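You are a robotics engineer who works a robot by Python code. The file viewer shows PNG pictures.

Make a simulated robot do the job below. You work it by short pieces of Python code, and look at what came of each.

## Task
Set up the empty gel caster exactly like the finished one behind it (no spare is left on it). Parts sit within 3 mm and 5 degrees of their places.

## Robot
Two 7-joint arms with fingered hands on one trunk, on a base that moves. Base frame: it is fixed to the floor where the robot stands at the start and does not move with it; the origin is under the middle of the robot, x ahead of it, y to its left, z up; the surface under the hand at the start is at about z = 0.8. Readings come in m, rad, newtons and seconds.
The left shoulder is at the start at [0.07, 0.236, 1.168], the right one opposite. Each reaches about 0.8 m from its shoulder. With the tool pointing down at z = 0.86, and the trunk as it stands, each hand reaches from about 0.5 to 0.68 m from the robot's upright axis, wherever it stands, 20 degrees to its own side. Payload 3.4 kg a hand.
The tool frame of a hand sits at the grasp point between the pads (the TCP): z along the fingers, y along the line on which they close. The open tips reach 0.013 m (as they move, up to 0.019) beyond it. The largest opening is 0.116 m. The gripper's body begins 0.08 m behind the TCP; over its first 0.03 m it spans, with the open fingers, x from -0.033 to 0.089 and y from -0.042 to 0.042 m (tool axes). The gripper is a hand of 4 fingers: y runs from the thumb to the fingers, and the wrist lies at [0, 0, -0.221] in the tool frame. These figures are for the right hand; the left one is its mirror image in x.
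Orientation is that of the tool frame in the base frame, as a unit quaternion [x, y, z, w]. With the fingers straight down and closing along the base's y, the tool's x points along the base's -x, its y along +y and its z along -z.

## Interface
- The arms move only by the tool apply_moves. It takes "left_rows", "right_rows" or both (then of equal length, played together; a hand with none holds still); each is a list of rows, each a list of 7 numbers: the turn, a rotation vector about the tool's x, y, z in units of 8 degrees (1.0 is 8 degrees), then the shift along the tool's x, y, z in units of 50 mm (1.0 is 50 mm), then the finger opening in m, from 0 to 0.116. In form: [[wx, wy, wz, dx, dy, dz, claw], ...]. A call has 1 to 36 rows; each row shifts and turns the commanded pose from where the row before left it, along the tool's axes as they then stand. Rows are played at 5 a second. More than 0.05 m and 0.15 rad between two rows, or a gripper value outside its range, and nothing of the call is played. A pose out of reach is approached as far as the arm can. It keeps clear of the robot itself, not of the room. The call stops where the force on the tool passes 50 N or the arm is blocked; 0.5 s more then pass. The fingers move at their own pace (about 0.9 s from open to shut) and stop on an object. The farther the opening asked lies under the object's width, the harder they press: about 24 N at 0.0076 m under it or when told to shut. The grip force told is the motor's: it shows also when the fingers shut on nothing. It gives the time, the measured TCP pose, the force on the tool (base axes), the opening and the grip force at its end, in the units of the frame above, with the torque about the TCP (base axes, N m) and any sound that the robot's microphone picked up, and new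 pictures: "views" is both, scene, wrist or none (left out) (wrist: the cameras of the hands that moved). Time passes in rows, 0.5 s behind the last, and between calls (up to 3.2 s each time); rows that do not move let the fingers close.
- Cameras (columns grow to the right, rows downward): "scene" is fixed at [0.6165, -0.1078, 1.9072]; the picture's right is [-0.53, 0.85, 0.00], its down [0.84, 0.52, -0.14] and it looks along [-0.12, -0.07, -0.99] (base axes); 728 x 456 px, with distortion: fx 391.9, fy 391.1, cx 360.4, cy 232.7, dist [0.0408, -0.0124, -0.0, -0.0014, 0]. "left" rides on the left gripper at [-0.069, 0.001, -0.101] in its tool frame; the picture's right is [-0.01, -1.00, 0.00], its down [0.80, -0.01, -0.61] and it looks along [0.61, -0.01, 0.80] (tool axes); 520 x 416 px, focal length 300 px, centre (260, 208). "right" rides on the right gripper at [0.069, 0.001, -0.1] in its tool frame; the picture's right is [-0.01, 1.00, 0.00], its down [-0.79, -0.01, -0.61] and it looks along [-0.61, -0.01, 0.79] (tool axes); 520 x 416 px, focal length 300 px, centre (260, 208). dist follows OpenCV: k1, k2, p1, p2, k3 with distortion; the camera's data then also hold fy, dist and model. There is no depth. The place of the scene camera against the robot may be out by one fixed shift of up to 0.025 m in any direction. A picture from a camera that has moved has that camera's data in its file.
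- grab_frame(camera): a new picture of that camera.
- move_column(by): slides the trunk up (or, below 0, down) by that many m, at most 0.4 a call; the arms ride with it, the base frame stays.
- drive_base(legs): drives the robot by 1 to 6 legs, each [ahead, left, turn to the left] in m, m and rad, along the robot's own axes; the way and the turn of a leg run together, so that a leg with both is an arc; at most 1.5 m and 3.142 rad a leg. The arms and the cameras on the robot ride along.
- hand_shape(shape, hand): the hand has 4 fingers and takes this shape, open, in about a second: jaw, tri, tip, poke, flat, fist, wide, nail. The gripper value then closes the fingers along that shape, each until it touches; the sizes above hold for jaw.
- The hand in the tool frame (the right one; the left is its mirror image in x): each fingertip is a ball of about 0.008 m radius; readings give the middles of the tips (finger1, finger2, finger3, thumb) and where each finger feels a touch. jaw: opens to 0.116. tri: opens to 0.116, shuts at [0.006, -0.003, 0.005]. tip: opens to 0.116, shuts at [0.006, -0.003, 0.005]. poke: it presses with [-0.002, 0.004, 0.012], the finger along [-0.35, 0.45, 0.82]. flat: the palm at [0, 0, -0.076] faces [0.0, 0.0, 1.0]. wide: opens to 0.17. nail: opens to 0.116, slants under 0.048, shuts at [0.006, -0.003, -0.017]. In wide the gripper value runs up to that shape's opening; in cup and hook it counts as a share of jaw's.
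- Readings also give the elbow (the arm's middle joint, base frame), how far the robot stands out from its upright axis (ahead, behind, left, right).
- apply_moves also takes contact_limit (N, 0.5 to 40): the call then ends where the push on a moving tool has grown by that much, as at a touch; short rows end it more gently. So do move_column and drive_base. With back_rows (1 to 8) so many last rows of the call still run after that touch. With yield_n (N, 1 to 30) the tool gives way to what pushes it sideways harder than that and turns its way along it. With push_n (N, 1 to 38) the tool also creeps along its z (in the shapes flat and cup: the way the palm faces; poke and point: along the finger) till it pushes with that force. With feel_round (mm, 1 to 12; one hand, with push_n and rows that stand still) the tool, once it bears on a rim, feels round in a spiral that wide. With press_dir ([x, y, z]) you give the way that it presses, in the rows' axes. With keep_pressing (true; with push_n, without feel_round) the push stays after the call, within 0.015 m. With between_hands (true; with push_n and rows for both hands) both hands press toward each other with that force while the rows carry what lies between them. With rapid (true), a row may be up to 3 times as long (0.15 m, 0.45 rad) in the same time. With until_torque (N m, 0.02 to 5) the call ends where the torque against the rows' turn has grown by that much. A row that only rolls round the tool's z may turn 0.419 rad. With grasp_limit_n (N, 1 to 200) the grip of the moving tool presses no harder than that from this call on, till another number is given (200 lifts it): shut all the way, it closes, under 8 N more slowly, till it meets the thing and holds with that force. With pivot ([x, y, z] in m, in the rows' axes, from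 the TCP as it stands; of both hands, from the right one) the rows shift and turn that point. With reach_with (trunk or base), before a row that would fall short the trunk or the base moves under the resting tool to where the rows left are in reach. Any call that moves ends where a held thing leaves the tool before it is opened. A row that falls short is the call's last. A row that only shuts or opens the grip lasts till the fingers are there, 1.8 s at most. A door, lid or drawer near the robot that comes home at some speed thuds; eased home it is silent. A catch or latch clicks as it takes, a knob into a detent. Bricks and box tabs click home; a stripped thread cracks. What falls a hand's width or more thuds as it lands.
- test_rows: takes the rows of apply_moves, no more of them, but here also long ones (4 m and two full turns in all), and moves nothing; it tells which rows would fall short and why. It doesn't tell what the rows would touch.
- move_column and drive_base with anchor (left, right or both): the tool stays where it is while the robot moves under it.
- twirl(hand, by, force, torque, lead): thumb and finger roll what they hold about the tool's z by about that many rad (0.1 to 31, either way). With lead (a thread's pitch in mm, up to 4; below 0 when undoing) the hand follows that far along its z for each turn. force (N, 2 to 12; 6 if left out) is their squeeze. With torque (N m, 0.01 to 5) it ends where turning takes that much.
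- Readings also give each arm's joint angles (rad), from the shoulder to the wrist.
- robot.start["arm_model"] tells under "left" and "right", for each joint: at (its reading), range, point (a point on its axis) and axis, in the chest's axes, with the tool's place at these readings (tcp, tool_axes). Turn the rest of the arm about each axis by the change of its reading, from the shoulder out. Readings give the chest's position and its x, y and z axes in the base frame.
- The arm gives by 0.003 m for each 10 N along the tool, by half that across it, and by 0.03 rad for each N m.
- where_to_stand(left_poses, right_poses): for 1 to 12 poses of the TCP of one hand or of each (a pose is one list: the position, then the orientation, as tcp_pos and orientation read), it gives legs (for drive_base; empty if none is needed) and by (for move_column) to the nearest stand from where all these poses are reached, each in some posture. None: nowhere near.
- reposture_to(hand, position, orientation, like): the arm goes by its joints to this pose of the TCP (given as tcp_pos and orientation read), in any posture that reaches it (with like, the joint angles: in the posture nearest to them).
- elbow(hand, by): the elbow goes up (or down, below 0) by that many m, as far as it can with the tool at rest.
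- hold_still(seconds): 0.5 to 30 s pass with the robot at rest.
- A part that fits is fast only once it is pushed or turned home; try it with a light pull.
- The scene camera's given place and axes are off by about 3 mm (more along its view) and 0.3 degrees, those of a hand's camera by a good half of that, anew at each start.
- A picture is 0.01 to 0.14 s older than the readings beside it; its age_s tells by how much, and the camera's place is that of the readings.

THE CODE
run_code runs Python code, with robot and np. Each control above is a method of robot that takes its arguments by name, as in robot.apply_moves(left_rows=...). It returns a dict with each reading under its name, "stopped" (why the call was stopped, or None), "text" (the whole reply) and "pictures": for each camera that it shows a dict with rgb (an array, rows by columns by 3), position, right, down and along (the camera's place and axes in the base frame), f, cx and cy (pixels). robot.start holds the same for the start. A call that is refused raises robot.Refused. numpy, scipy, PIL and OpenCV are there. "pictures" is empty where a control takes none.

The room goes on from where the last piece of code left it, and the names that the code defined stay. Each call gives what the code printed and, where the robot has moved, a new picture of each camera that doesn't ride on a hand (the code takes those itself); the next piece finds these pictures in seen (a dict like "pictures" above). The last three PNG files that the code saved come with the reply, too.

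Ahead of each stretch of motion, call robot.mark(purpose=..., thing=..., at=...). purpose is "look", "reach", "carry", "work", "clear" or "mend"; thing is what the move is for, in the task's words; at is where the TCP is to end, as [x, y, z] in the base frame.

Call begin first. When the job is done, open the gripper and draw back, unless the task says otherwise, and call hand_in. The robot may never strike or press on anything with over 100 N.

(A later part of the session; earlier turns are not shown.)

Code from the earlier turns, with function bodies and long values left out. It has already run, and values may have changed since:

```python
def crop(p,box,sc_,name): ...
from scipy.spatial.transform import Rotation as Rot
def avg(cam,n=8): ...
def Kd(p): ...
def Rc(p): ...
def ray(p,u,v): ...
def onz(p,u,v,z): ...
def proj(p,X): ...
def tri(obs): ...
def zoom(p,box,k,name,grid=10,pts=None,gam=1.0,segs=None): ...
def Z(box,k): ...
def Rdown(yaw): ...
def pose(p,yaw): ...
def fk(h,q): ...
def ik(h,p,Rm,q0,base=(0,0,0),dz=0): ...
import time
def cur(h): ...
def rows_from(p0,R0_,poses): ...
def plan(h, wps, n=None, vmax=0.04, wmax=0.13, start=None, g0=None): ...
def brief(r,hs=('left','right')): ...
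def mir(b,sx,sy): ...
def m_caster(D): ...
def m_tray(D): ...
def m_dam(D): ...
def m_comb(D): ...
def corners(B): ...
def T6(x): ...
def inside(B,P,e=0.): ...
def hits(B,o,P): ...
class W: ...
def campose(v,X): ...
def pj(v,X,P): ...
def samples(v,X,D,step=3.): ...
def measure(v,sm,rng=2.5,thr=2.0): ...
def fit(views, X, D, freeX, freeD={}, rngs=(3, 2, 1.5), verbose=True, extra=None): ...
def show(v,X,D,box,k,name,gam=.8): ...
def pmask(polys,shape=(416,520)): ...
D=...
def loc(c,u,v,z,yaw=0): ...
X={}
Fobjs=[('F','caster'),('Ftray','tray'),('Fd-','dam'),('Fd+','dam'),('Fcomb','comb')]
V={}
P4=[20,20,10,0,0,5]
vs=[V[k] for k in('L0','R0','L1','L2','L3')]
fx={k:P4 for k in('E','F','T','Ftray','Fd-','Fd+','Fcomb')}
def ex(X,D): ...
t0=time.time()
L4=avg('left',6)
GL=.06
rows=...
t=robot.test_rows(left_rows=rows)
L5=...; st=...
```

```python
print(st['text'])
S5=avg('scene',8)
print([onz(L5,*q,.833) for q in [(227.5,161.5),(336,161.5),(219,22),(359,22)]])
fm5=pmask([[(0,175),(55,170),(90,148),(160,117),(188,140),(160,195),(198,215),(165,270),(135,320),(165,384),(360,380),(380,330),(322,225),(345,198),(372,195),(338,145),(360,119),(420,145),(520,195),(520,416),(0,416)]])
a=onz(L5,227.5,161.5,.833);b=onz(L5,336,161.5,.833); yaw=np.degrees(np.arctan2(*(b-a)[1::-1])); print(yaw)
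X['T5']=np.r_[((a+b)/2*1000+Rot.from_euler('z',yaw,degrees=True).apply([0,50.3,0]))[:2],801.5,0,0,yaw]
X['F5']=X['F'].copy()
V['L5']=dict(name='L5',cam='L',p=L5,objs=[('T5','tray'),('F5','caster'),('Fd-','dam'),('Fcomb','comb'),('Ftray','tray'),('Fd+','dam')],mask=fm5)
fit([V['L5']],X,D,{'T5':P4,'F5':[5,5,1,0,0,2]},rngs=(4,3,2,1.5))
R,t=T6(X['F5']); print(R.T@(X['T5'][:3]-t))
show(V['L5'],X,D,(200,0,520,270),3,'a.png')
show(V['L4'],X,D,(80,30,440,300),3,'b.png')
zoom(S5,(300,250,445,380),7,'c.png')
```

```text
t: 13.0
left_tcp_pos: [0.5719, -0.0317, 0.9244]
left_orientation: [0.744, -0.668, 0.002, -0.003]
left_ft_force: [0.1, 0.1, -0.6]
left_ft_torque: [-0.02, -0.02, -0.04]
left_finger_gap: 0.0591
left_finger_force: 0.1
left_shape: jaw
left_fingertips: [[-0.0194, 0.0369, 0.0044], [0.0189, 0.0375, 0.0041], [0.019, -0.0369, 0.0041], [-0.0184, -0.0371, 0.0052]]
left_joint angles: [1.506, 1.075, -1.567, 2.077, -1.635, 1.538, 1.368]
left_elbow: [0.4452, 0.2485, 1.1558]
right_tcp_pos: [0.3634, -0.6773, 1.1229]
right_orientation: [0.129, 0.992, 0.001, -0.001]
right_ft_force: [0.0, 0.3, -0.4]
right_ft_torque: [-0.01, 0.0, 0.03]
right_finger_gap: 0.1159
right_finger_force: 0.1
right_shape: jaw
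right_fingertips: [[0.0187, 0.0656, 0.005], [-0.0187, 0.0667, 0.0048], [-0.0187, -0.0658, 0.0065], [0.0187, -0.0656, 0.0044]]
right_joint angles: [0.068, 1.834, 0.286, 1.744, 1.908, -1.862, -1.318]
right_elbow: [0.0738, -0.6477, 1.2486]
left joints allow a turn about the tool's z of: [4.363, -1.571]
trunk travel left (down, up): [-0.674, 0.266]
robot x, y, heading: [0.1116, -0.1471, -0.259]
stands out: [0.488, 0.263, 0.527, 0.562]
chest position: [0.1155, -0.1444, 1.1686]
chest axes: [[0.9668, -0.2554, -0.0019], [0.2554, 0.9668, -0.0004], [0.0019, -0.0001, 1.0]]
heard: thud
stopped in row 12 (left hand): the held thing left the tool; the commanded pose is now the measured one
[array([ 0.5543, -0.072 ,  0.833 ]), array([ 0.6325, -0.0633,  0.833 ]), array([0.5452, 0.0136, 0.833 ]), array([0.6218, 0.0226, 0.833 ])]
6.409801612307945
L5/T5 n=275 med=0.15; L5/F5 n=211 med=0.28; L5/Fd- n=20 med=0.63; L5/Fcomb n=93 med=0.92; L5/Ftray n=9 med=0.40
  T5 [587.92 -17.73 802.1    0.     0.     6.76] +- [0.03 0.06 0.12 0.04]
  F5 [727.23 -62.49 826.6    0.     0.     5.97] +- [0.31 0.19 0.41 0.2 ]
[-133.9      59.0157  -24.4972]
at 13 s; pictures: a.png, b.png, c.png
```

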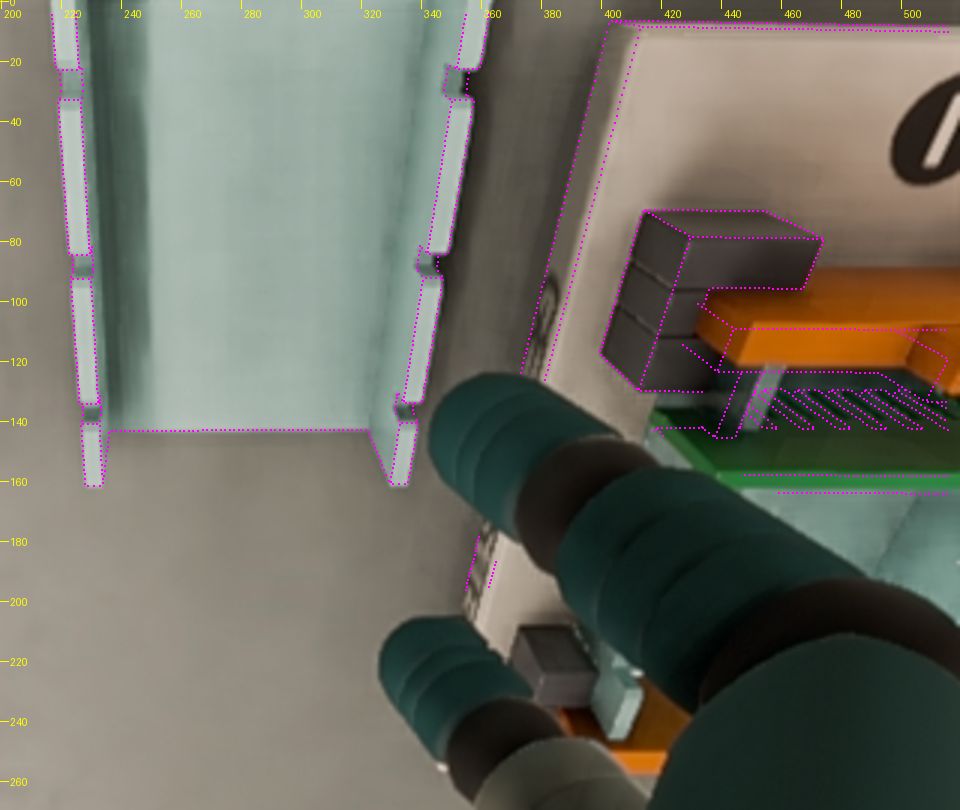

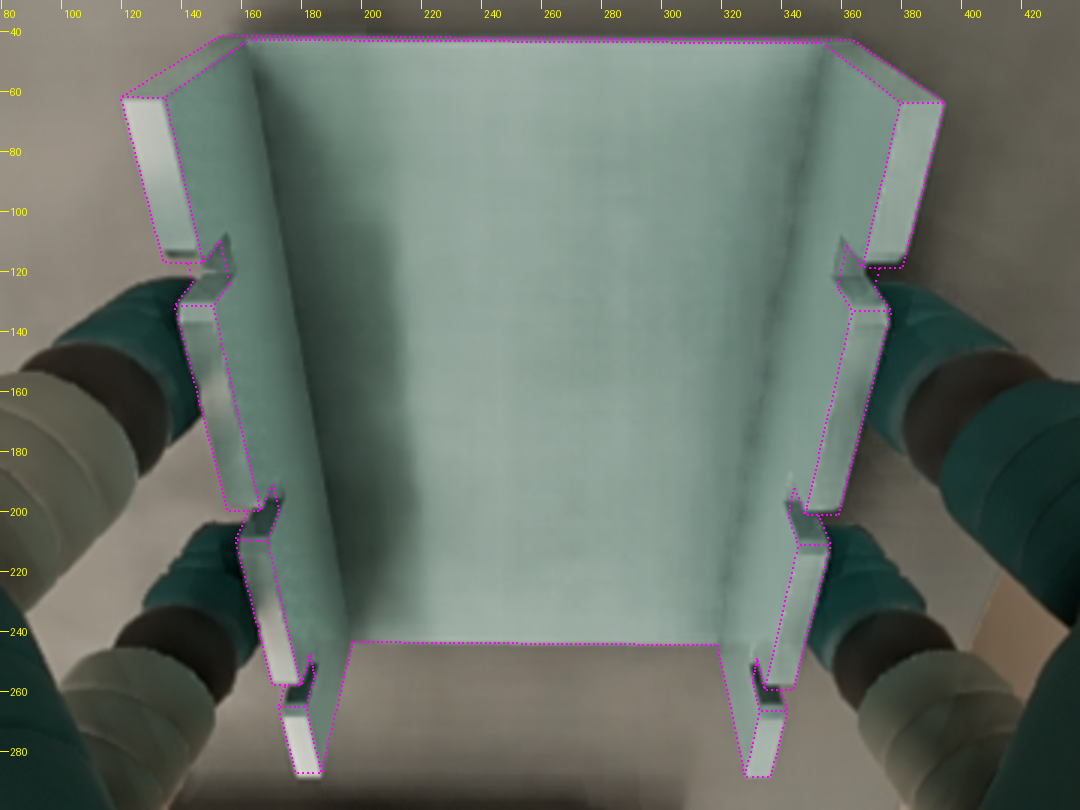

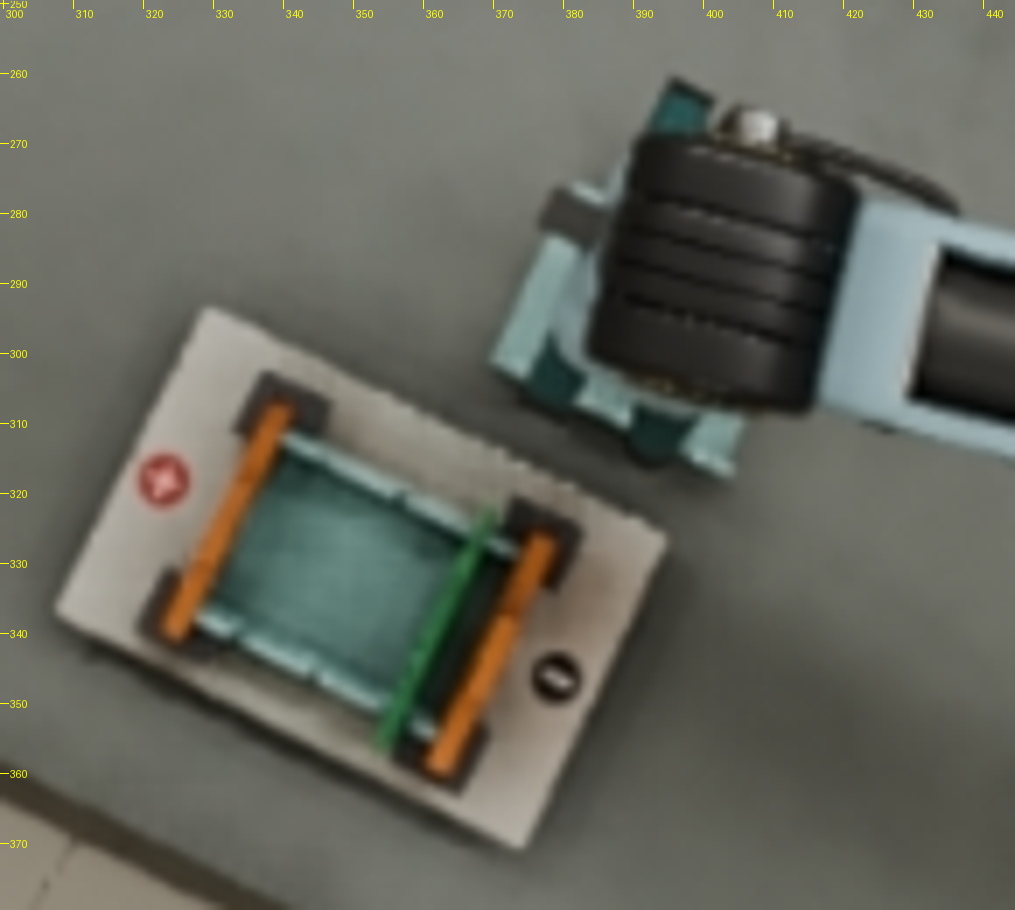

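```python
robot.mark(purpose='mend',thing='gel tray',at=[.588,-.018,.820])
rows=plan('left',[((.586,-.020,.875),Rdown(96.6),.096),((.5878,-.0179,.845),Rdown(96.7),.096),((.5878,-.0179,.8205),Rdown(96.7),.094)],vmax=.02)
print(len(rows),[round(r[6],3) for r in rows])
rows+=[[0,0,0,0,0,0,.05]]
st=robot.apply_moves(left_rows=rows,views='none',grasp_limit_n=18); brief(st,['left']); print(st['left_fingertips'])
L6=avg('left',4)
def inhand(name,p,guess,kind='tray',cam='L',mask=None,rngs=(6,4,2,1.5),free=[8,8,8,3,3,3],verbose=False):
    X[name]=np.array(guess,float); v=dict(name='v'+name,cam=cam,p=p,objs=[(name,kind)],mask=mask); V[name]=v
    fit([v],X,D,{name:free},rngs=rngs,verbose=verbose)
    R,t=campose(v,X); Ro,to=T6(X[name]); return R.T@(to-t),R.T@Ro
a6=inhand('T6',L6,X['T5'],verbose=True); print(a6[0])
zoom(L6,(0,0,520,416),2,'a.png',grid=50)
```

```text
8 [0.064, 0.073, 0.085, 0.096, 0.096, 0.096, 0.095, 0.094]
t 16.3 stopped None
left [0.5878, -0.0203, 0.8216] yaw,p,r [96.73  0.02 -0.32] F [0.6, 0.2, 0.0] T [-0.02, 0.02, 0.03] gap 0.069 grip 17.7 q [1.311, 1.038, -1.662, 1.927, -1.817, 1.321, 1.299]
   left_touch [[-0.0189, 0.0378, 0.0049], [0.0192, 0.0384, 0.005], [0.0186, -0.0381, 0.0053], [-0.0193, -0.0377, 0.0043]]
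   left joints allow a turn about the tool's z of [4.189, -1.745]
[[-0.0191, 0.0427, 0.0054], [0.0195, 0.0432, 0.0047], [0.0199, -0.043, 0.0048], [-0.0191, -0.0423, 0.0039]]
vT6/T6 n=610 med=0.37
  T6 [588.68 -19.26 803.67   0.3   -0.2    6.76] +- [0.04 0.02 0.03 0.04 0.11 0.02]
[ -0.0419 -19.586  133.9805]
at 16 s; pictures: scene, a.png
```

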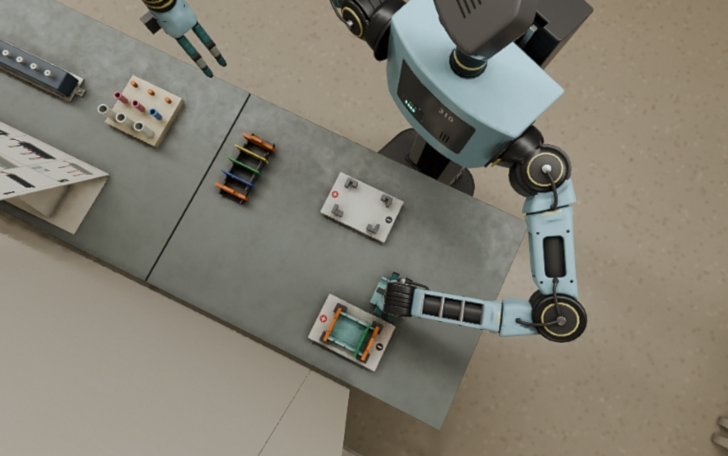

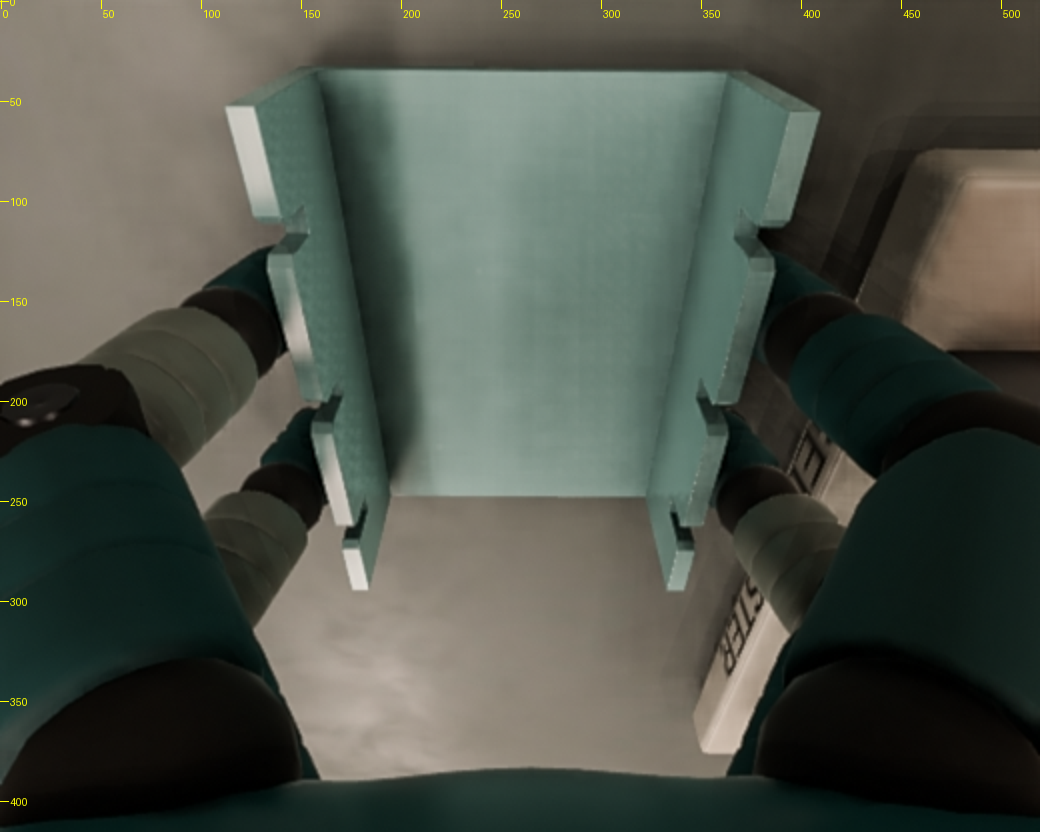

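```python
GL=.05
def pred(a,p,cam='L'):
    R,t=campose(dict(name='x',cam=cam,p=p),X); return np.r_[t+R@a[0],Rot.from_matrix(R@a[1]).as_euler('xyz',degrees=True)]
def dif(a,b):
    return np.round(a[1].T@(b[0]-a[0]),2),np.round(np.degrees(Rot.from_matrix(a[1].T@b[1]).as_rotvec()),2)
robot.mark(purpose='mend',thing='gel tray',at=[.588,-.019,.834])
st=robot.apply_moves(left_rows=[[0,0,0,0,0,-.12,GL]]*2,views='none'); brief(st,['left'])
L7=avg('left',3); a7=inhand('T7',L7,pred(a6,L7)); print(dif(a6,a7))
st=robot.hold_still(seconds=1.5); brief(st,['left'])
L8=avg('left',3); a8=inhand('T8',L8,pred(a7,L8)); print(dif(a6,a8))
zoom(L8,(0,0,520,416),2,'a.png',grid=50)
```

```text
t 17.1 stopped None
left [0.5889, -0.0199, 0.8335] yaw,p,r [96.65  0.1  -0.4 ] F [0.2, 0.2, -0.2] T [-0.01, 0.0, -0.01] gap 0.069 grip 18.1 q [1.328, 1.049, -1.648, 1.944, -1.799, 1.346, 1.299]
   left_touch [[-0.0188, 0.0373, 0.0049], [0.02, 0.0378, 0.0052], [0.0189, -0.0385, 0.0055], [-0.0196, -0.0384, 0.0037]]
   left joints allow a turn about the tool's z of [4.189, -1.745]
(array([-0.08,  0.11, -0.  ]), array([0.08, 0.21, 0.01]))
t 18.6 stopped None
left [0.589, -0.0198, 0.8337] yaw,p,r [96.49  0.02 -0.32] F [-0.3, 0.5, -0.9] T [0.0, -0.02, -0.01] gap 0.069 grip 17.9 q [1.328, 1.049, -1.646, 1.943, -1.799, 1.347, 1.299]
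   left_mean force [-0.3, -0.03, -0.62]
   left_touch [[-0.0189, 0.0376, 0.0048], [0.0194, 0.0383, 0.0041], [0.019, -0.0376, 0.0053], [-0.0187, -0.0381, 0.0037]]
   right_mean force [0.02, -0.13, -0.2]
(array([-0.05,  0.12,  0.06]), array([0.16, 0.07, 0.04]))
at 19 s; pictures: scene, a.png
```

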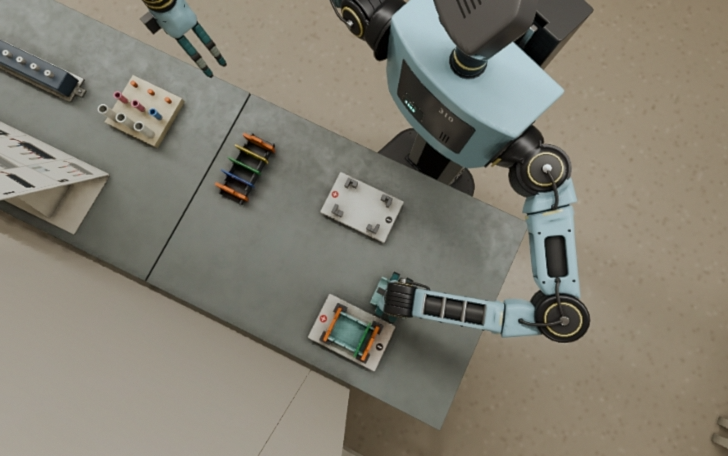

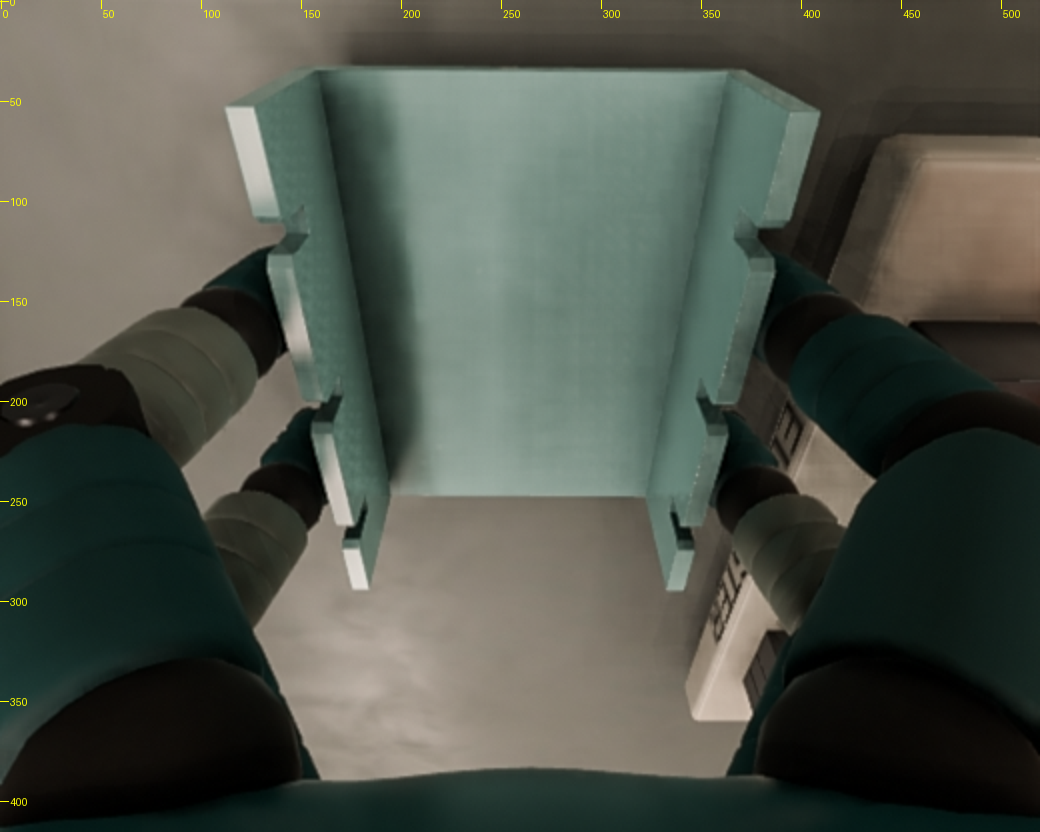

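```python
robot.mark(purpose='carry',thing='gel tray',at=[.4185,-.2236,.844])
rows=plan('left',[((.565,-.045,.872),Rdown(96.5),GL),((.49,-.135,.884),Rdown(96.3),GL),((.4185,-.2236,.879),Rdown(96.2),GL)],g0=GL,vmax=.026)
print(len(rows)); t=robot.test_rows(left_rows=rows); print(t['text'])
if t['text'].startswith('every row'):
    st=robot.apply_moves(left_rows=rows,views='none'); brief(st,['left'])
    L9=avg('left',6)
    zoom(L9,(0,0,520,416),2,'a.png',grid=50)
```

```text
13
every row is in reach
left fingertips at the last pose, as now bent (base frame): [[0.374, -0.21, 0.873], [0.379, -0.247, 0.873], [0.464, -0.238, 0.873], [0.459, -0.2, 0.874]]
t 22.1 stopped None
left [0.4195, -0.2247, 0.8785] yaw,p,r [96.16  0.01 -0.16] F [0.3, 0.2, -0.2] T [0.02, -0.01, 0.01] gap 0.0689 grip 17.5 q [1.388, 0.358, -1.641, 2.065, -1.789, 1.536, 2.082]
   left_touch [[-0.0185, 0.038, 0.0055], [0.0188, 0.0381, 0.0058], [0.0191, -0.0374, 0.0057], [-0.0192, -0.0384, 0.0034]]
   left joints allow a turn about the tool's z of [5.061, -0.873]
at 22 s; pictures: scene, a.png
```

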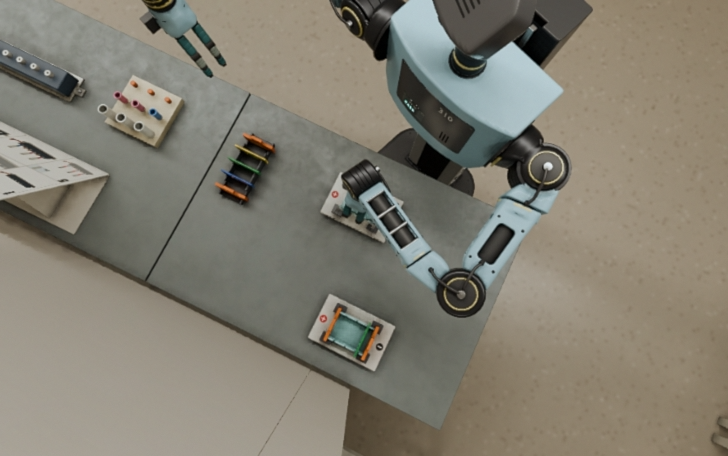

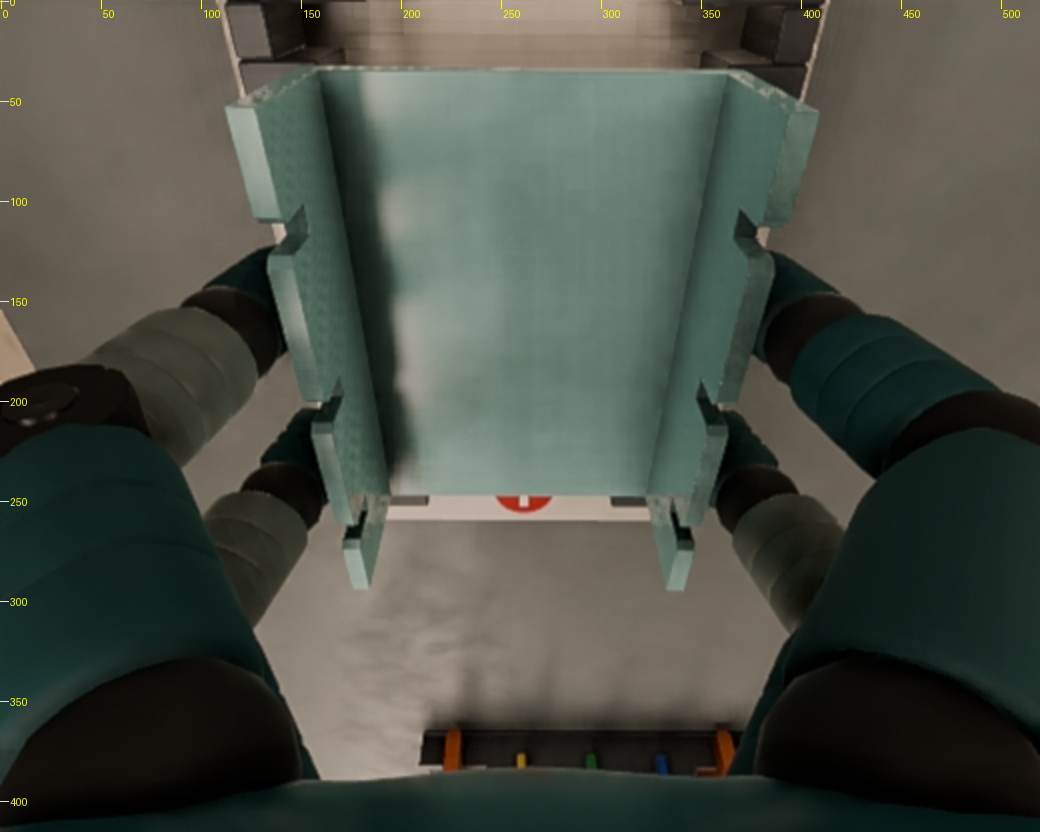

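```python
fm9=pmask([[(0,178),(40,172),(80,150),(130,119),(137,150),(143,180),(160,205),(166,245),(130,320),(165,384),(360,380),(390,325),(358,250),(364,205),(378,180),(386,122),(430,148),(520,195),(520,416),(0,416)]])
X['T9']=pred(a8,L9); X['E9']=X['E'].copy()
V['L9']=dict(name='L9',cam='L',p=L9,objs=[('T9','tray'),('E9','caster')],mask=fm9,gam=1.)
fit([V['L9']],X,D,{'T9':[3,3,3,1,1,1],'E9':[5,5,1.5,.15,.15,1]},rngs=(5,3,2,1.5))
# refine the tray's size from the close views
vs=[V[k] for k in('L3','L5','T6','T8','L9')]
fx={'T':P4,'T5':P4,'T6':[3,3,3,1,1,1],'T8':[3,3,3,1,1,1],'T9':[3,3,3,1,1,1],'E9':[5,5,1.5,.15,.15,1]}
fit(vs,X,D,fx,{k:.7 for k in('tw','tt','th','tf','tn','nw','nd')},rngs=(2,1.5))
def rel(a,b):
    R,t=T6(X[b]); Ra,ta=T6(X[a]); return np.round(R.T@(ta-t),2),np.round(Rot.from_matrix(R.T@Ra).as_euler('xyz',degrees=True),2)
print(rel('T9','E9'))
show(V['L9'],X,D,(100,0,260,130),6,'a.png',gam=.7);show(V['L9'],X,D,(290,0,430,130),6,'b.png',gam=.7);show(V['L9'],X,D,(150,200,370,310),5,'c.png')
```

```text
L9/T9 n=558 med=0.42; L9/E9 n=149 med=0.28
  T9 [ 418.9  -222.35  860.62    0.57    0.26    6.28] +- [0.04 0.02 0.04 0.04 0.11 0.02]
  E9 [ 419.52 -222.6   826.99    0.02   -0.07    6.36] +- [0.05 0.04 0.08 0.07 0.12 0.05]
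L3/F n=268 med=0.19; L3/Ftray n=101 med=0.38; L3/Fd- n=141 med=0.20; L3/Fd+ n=70 med=0.12; L3/Fcomb n=103 med=0.23; L3/T n=404 med=0.19; L5/T5 n=276 med=0.25; L5/F5 n=212 med=0.30; L5/Fd- n=20 med=0.63; L5/Fcomb n=93 med=0.92; L5/Ftray n=10 med=0.23; vT6/T6 n=623 med=0.22; vT8/T8 n=623 med=0.22; L9/T9 n=572 med=0.25; L9/E9 n=151 med=0.32
  T [746.61 139.75 801.75   0.     0.     6.29] +- [0.02 0.03 0.14 0.03]
  T5 [587.84 -17.7  802.92   0.     0.     6.75] +- [0.03 0.07 0.17 0.05]
  T6 [588.7  -19.24 804.26   0.24  -0.21   6.77] +- [0.03 0.02 0.1  0.04 0.1  0.02]
  T8 [588.92 -18.24 816.75   0.36  -0.21   6.7 ] +- [0.03 0.02 0.1  0.04 0.1  0.02]
  T9 [ 419.03 -222.41  861.07    0.46    0.06    6.24] +- [0.04 0.02 0.1  0.04 0.1  0.02]
  E9 [ 419.55 -222.61  826.98    0.03   -0.13    6.39] +- [0.05 0.04 0.08 0.07 0.12 0.05]
  {'tw': 38.33, 'tt': 3.9, 'th': 32.26, 'tf': 1.83, 'tn': 32.31, 'nw': 2.44, 'nd': 7.69}
(array([-0.42,  0.27, 34.09]), array([ 0.42,  0.19, -0.15]))
at 22 s; pictures: a.png, b.png, c.png
```

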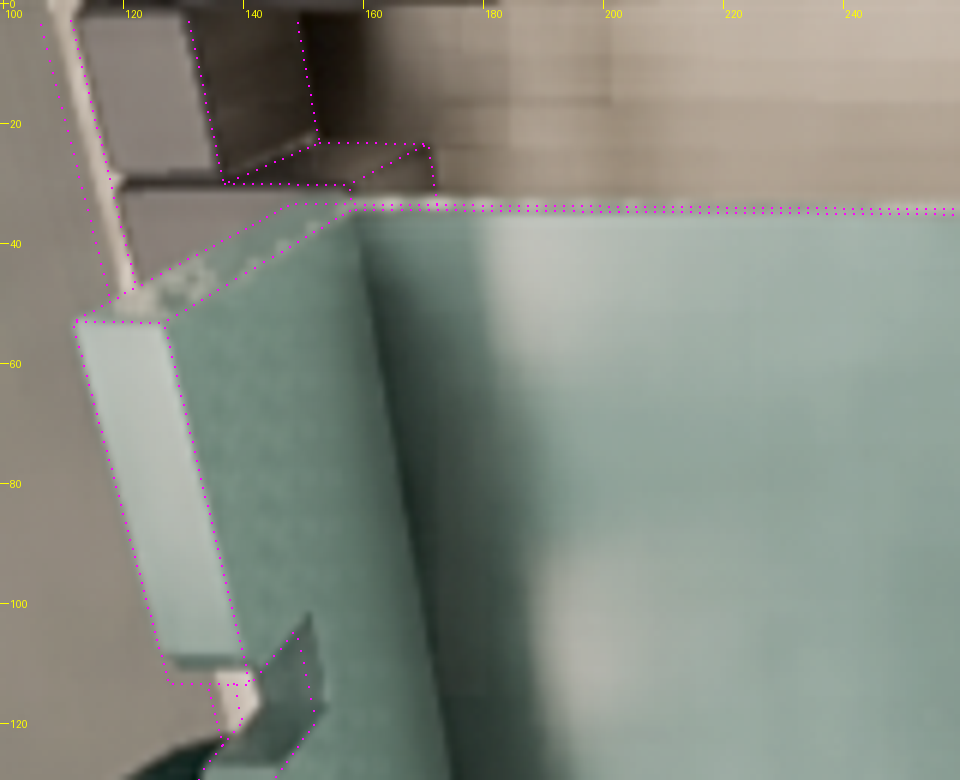

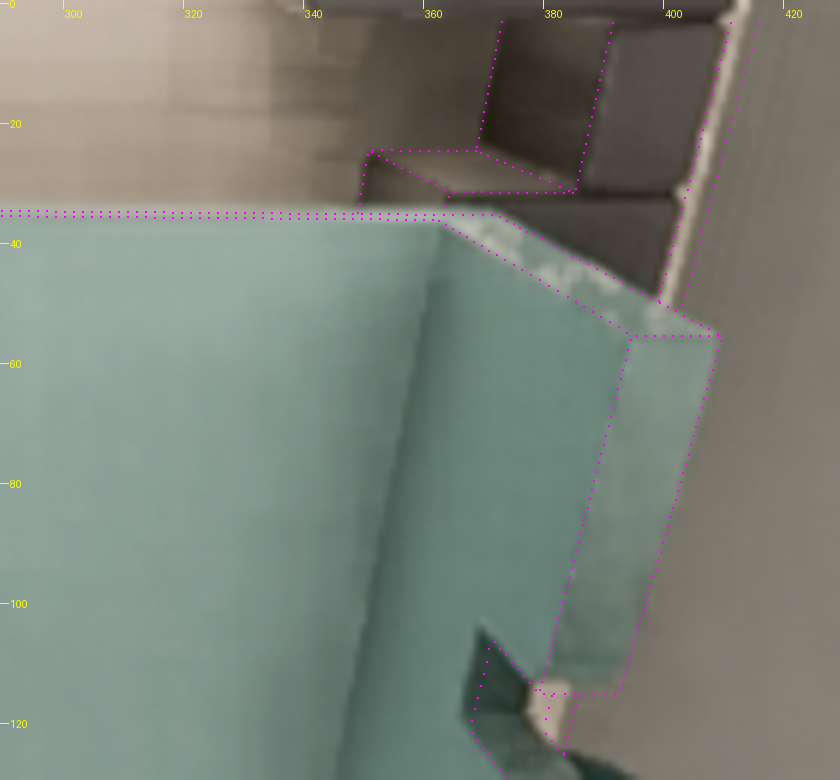

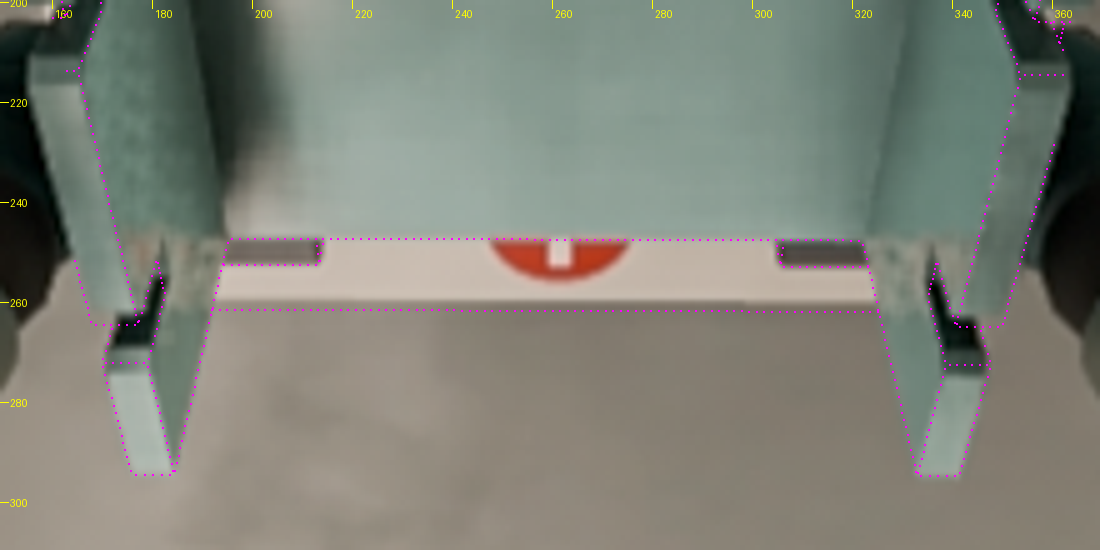

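```python
def tcp_for(h,obj,ref,uvz,yaw=0,tilt=1.,dyaw=1.):
    # TCP pose that puts the held obj at uvz (mm) in ref's frame, upright
    p,Q=cur(h); Ro,to=T6(X[obj]); Rr,tr=T6(X[ref])
    Rt=Rr@Rot.from_euler('z',yaw,degrees=True).as_matrix(); tt=tr+Rr@np.array(uvz,float)
    w=Rot.from_matrix(Rt@Ro.T).as_rotvec()*[tilt,tilt,dyaw]; dR=Rot.from_rotvec(w)
    return (tt+dR.apply(p*1000-to))/1000,dR*Q
robot.mark(purpose='carry',thing='gel tray',at=[.4195,-.2245,.844])
w=[(*tcp_for('left','T9','E9',(0,0,z),tilt=.7),GL) for z in (27,17,8)]
rows=rows_from(*cur('left'),w)
st=robot.apply_moves(left_rows=rows,views='none',contact_limit=4); brief(st,['left'])
L10=avg('left',6)
a9=inhand('T9b',L9,X['T9'],mask=fm9,rngs=(1.5,))
X['T10']=pred(a9,L10); X['E10']=X['E9'].copy()
V['L10']=dict(name='L10',cam='L',p=L10,objs=[('T10','tray'),('E10','caster')],mask=fm9,gam=1.)
fit([V['L10']],X,D,{'T10':[3,3,3,1,1,1],'E10':[5,5,1.5,.15,.15,1]},rngs=(4,3,2,1.5))
print(rel('T10','E10'))
zoom(L10,(0,0,520,416),2,'a.png',grid=50);show(V['L10'],X,D,(80,0,440,130),3,'b.png',gam=.7)
```

```text
t 23.6 stopped None
left [0.4197, -0.2232, 0.853] yaw,p,r [96.65  0.18 -0.31] F [0.5, 0.1, -0.5] T [-0.03, 0.01, -0.02] gap 0.0689 grip 17.9 q [1.344, 0.36, -1.689, 2.046, -1.857, 1.492, 2.082]
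   left_touch [[-0.0194, 0.0377, 0.005], [0.0187, 0.0379, 0.0044], [0.0195, -0.0377, 0.0049], [-0.0191, -0.0375, 0.0037]]
   left joints allow a turn about the tool's z of [5.061, -1.222]
L10/T10 n=577 med=0.23; L10/E10 n=348 med=0.29
  T10 [ 419.57 -221.81  833.45    0.23   -0.11    6.66] +- [0.04 0.02 0.03 0.03 0.1  0.02]
  E10 [ 419.48 -222.75  825.83    0.28   -0.05    6.3 ] +- [0.02 0.03 0.04 0.03 0.07 0.02]
(array([0.2 , 0.97, 7.61]), array([-0.05, -0.05,  0.36]))
at 24 s; pictures: scene, a.png, b.png
```

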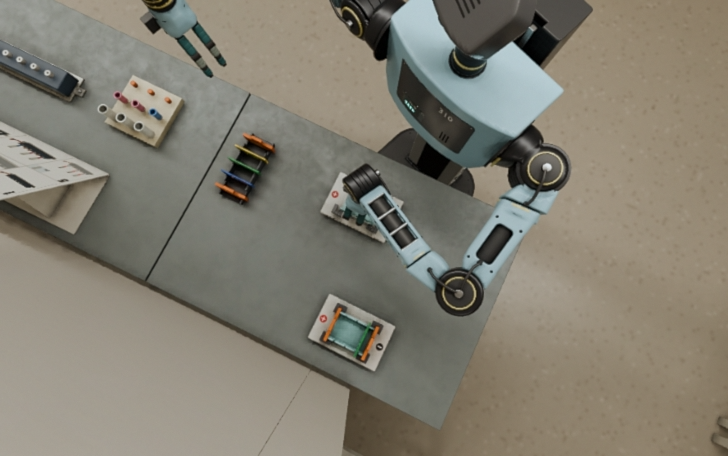

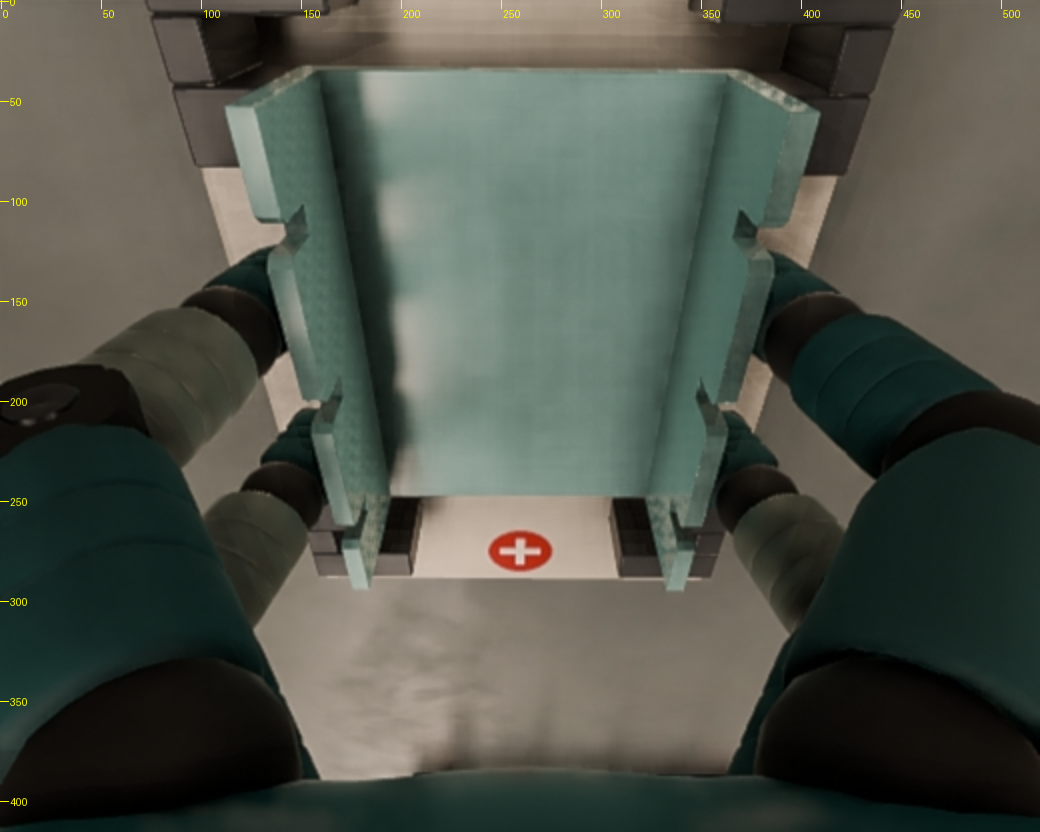

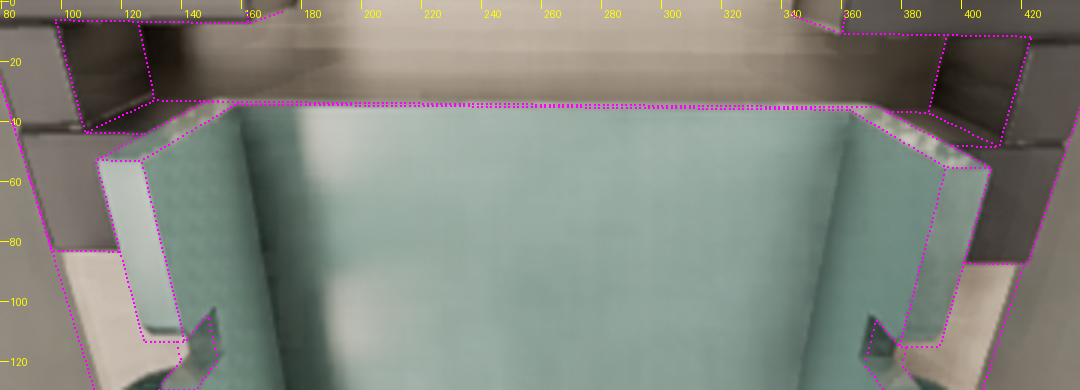

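```python
w=[(*tcp_for('left','T10','E10',(0.05,0,z),tilt=0,dyaw=.8),GL) for z in (4,1.5,0,-1,-2)]
rows=rows_from(*cur('left'),w)
st=robot.apply_moves(left_rows=rows,views='none',contact_limit=3); brief(st,['left'])
L11=avg('left',6)
X['T11']=pred(a9,L11); X['E11']=X['E10'].copy()
V['L11']=dict(name='L11',cam='L',p=L11,objs=[('T11','tray'),('E11','caster')],mask=fm9,gam=1.)
fit([V['L11']],X,D,{'T11':[3,3,3,1,1,1],'E11':[5,5,1.5,.15,.15,1]},rngs=(4,3,2,1.5))
print(rel('T11','E11'))
zoom(L11,(0,0,520,416),2,'a.png',grid=50);show(V['L11'],X,D,(60,0,200,110),7,'b.png',gam=.6);show(V['L11'],X,D,(320,0,460,110),7,'c.png',gam=.6)
```

```text
t 25.1 stopped stopped in row 5 (left hand): the force on the tool changed by as much as was asked; the commanded pose now lies on the row's line, as far along as the tool got
left [0.4197, -0.2259, 0.8457] yaw,p,r [96.16  0.17 -0.15] F [-0.5, -0.8, -0.8] T [-0.01, 0.03, 0.02] gap 0.0689 grip 17.9 q [1.335, 0.353, -1.7, 2.032, -1.869, 1.482, 2.072]
   left_touch [[-0.0187, 0.0387, 0.0053], [0.0182, 0.0383, 0.0049], [0.0188, -0.0368, 0.0047], [-0.0191, -0.0384, 0.0039]]
   left joints allow a turn about the tool's z of [5.061, -1.222]
   stopped in row 5 (left hand) the force on the tool changed by as much as was asked; the commanded pose now lies on the row's line, as far along as the tool got
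L11/T11 n=573 med=0.21; L11/E11 n=342 med=0.18
  T11 [ 418.98 -224.17  828.86    0.25   -0.02    6.2 ] +- [0.04 0.02 0.03 0.04 0.11 0.02]
  E11 [ 419.08 -223.56  827.75    0.19    0.05    6.26] +- [0.02 0.02 0.03 0.03 0.06 0.02]
(array([-0.17, -0.6 ,  1.11]), array([ 0.05, -0.07, -0.06]))
at 25 s; pictures: scene, a.png, b.png, c.png
```

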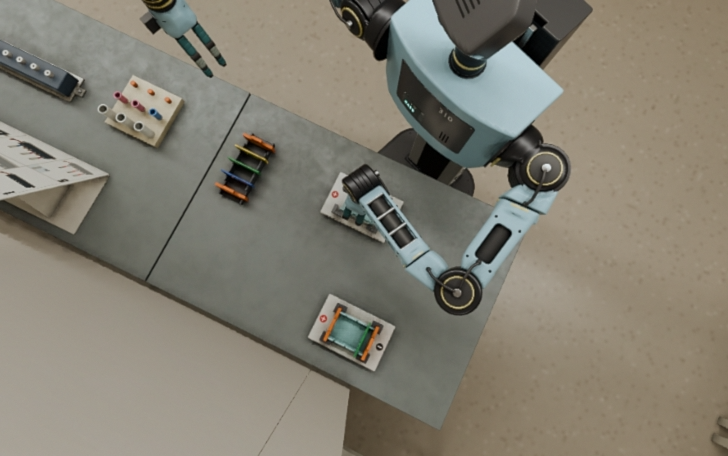

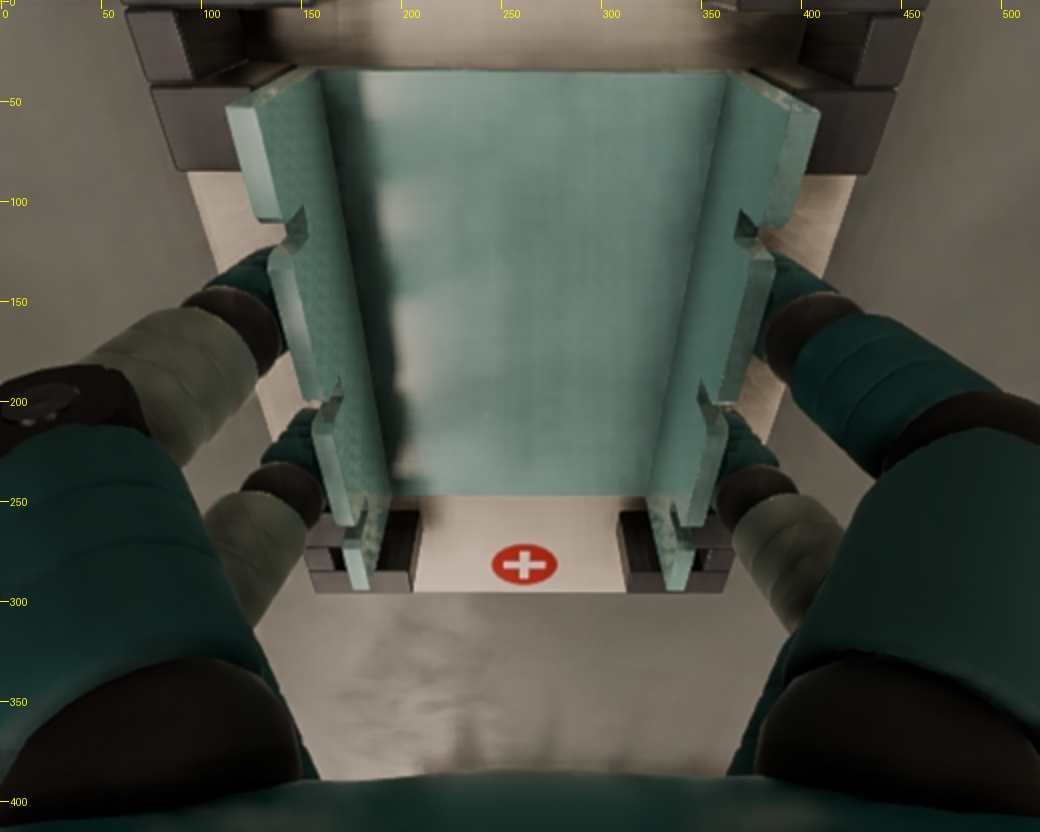

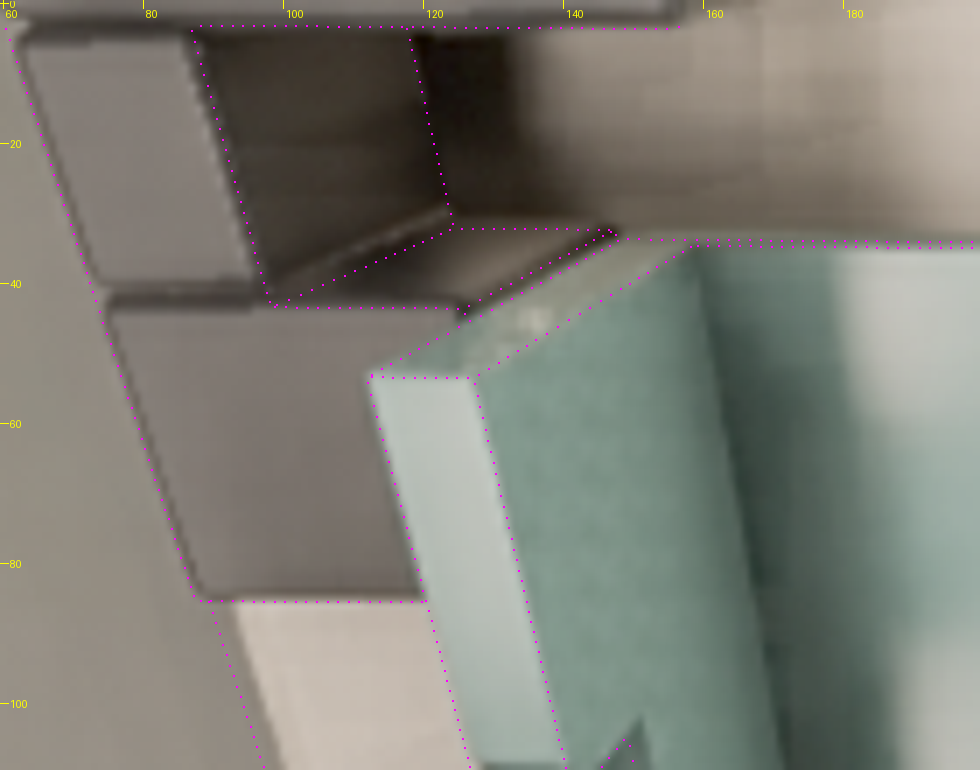

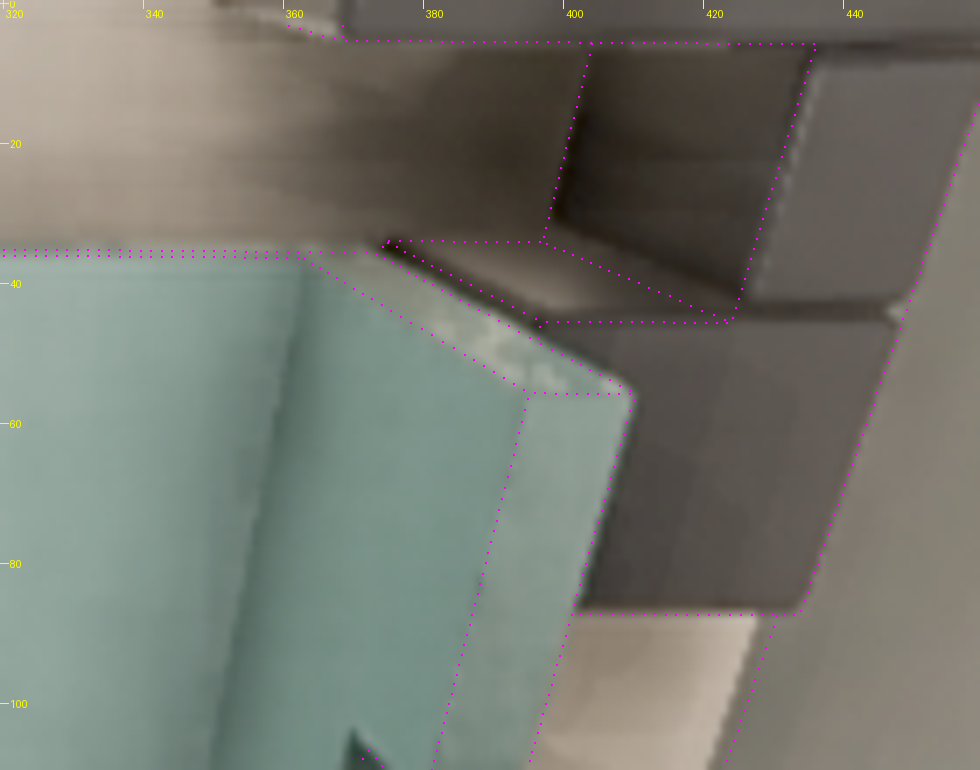

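```python
D0=dict(D)
vs=[V[k] for k in('L2','L3','L9','L10','L11','T8')]
fx={k:[3,3,3,1,1,1] for k in('T8','T9','T10','T11')}
fx.update({k:[3,3,3,.3,.3,1] for k in('E9','E10','E11')})
fx.update({k:P4 for k in('F','T','Ftray','Fd-','Fd+','Fcomb')})
fx.update({k:[.5,.5,.5,.08,.08,.08] for k in('v_L2','v_L3')})
V['L2']['objs']=Fobjs
def ex2(X,D):
    return np.array([(rel_z(X,'T11','E11')-.2)/.1,(X['Ftray'][2]-X['F'][2])/.1,(X['Fd-'][2]-X['F'][2])/.1,(X['Fd+'][2]-X['F'][2])/.1,(X['Fcomb'][2]-X['F'][2]-D['th']+D['nd'])/.1,(D['tw']-38.1)/.02])
def rel_z(X,a,b):
    R,t=T6(X[b]); return (R.T@(X[a][:3]-t))[2]
fit(vs,X,D,fx,{k:.7 for k in D},rngs=(2,1.5),extra=ex2)
for k in('9','10','11'): print(rel('T'+k,'E'+k))
for k in('Ftray','Fd-','Fd+','Fcomb'): print(k,rel(k,'F'))
show(V['L11'],X,D,(140,225,270,310),8,'a.png',gam=.6);zoom(L11,(140,225,380,310),5,'b.png',gam=.6)
```

```text
L2/F n=392 med=0.14; L2/Ftray n=153 med=0.34; L2/Fd- n=142 med=0.27; L2/Fd+ n=84 med=0.15; L2/Fcomb n=147 med=0.16; L3/F n=267 med=0.21; L3/Ftray n=101 med=0.29; L3/Fd- n=141 med=0.29; L3/Fd+ n=70 med=0.16; L3/Fcomb n=92 med=0.22; L3/T n=407 med=0.20; L9/T9 n=571 med=0.25; L9/E9 n=153 med=0.24; L10/T10 n=576 med=0.21; L10/E10 n=317 med=0.20; L11/T11 n=572 med=0.19; L11/E11 n=363 med=0.18; vT8/T8 n=629 med=0.21
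  T8 [588.87 -17.87 816.05   0.36  -0.19   6.69] +- [0.04 0.04 0.13 0.04 0.1  0.02]
  T9 [ 418.98 -222.02  860.37    0.48    0.05    6.24] +- [0.04 0.05 0.13 0.04 0.1  0.02]
  T10 [ 419.53 -221.42  832.74    0.25   -0.13    6.67] +- [0.04 0.04 0.13 0.04 0.1  0.02]
  T11 [ 418.94 -223.76  828.16    0.27   -0.05    6.2 ] +- [0.04 0.05 0.13 0.04 0.11 0.02]
  E9 [ 419.55 -222.37  827.3    -0.     -0.18    6.42] +- [0.05 0.1  0.19 0.08 0.16 0.05]
  E10 [ 419.45 -222.53  826.06    0.27   -0.03    6.31] +- [0.02 0.09 0.15 0.04 0.08 0.02]
  E11 [ 419.07 -223.36  827.96    0.19    0.05    6.29] +- [0.02 0.08 0.14 0.04 0.06 0.02]
  F [725.76 -63.55 825.51   0.     0.     6.13] +- [0.44 0.45 0.45 0.07]
  T [746.49 139.84 801.54   0.     0.     6.28] +- [0.4  0.41 0.42 0.07]
  Ftray [725.79 -63.26 825.44   0.     0.     6.06] +- [0.44 0.46 0.45 0.09]
  Fd- [720.    -9.73 825.73   0.     0.     6.21] +- [0.42 0.42 0.46 0.11]
  Fd+ [ 731.75 -118.38  825.53    0.      0.      6.2 ] +- [0.47 0.52 0.46 0.19]
  Fcomb [722.48 -31.98 850.73   0.     0.     6.11] +- [0.43 0.43 0.46 0.12]
  v_L2 [-0.18  0.09 -0.4   0.14 -0.07 -0.04] +- [0.39 0.39 0.38 0.06 0.06 0.06]
  v_L3 [ 0.09 -0.04  0.44 -0.08  0.05  0.01] +- [0.39 0.39 0.38 0.04 0.06 0.06]
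  {'pw': 64.52, 'pl': 100.25, 'pt': 14.61, 'ou': 28.23, 'eu': 53.8, 'sv0': 50.01, 'sv1': 59.61, 'ov': 68.78, 'ph': 21.43, 'su': 47.05, 'iu': 38.64, 'iv': 38.44, 'tw': 38.1, 'tl': 50.21, 'tt': 3.88, 'th': 33.46, 'tf': 3.22, 'tn': 32.15, 'nw': 2.47, 'nd': 8.22, 'dw': 46.18, 'dt': 4.07, 'dh': 36.79, 'bw': 15.81, 'bt': 3.88, 'bh': 50.68, 'cw': 47.82, 'ct': 1.94, 'ch': 21.97, 'cp': 7.73, 'cq': 2.34, 'cl': 20.76}
(array([-0.42,  0.41, 33.07]), array([ 0.48,  0.23, -0.18]))
(array([0.2 , 1.12, 6.68]), array([-0.03, -0.1 ,  0.36]))
(array([-0.17, -0.38,  0.2 ]), array([ 0.08, -0.1 , -0.1 ]))
Ftray (array([ 0.05,  0.28, -0.07]), array([ 0.  ,  0.  , -0.07]))
Fd- (array([ 0.02, 54.12,  0.22]), array([0.  , 0.  , 0.08]))
Fd+ (array([  0.09, -55.16,   0.02]), array([0.  , 0.  , 0.07]))
Fcomb (array([ 0.11, 31.74, 25.22]), array([ 0.  ,  0.  , -0.02]))
at 25 s; pictures: a.png, b.png
```

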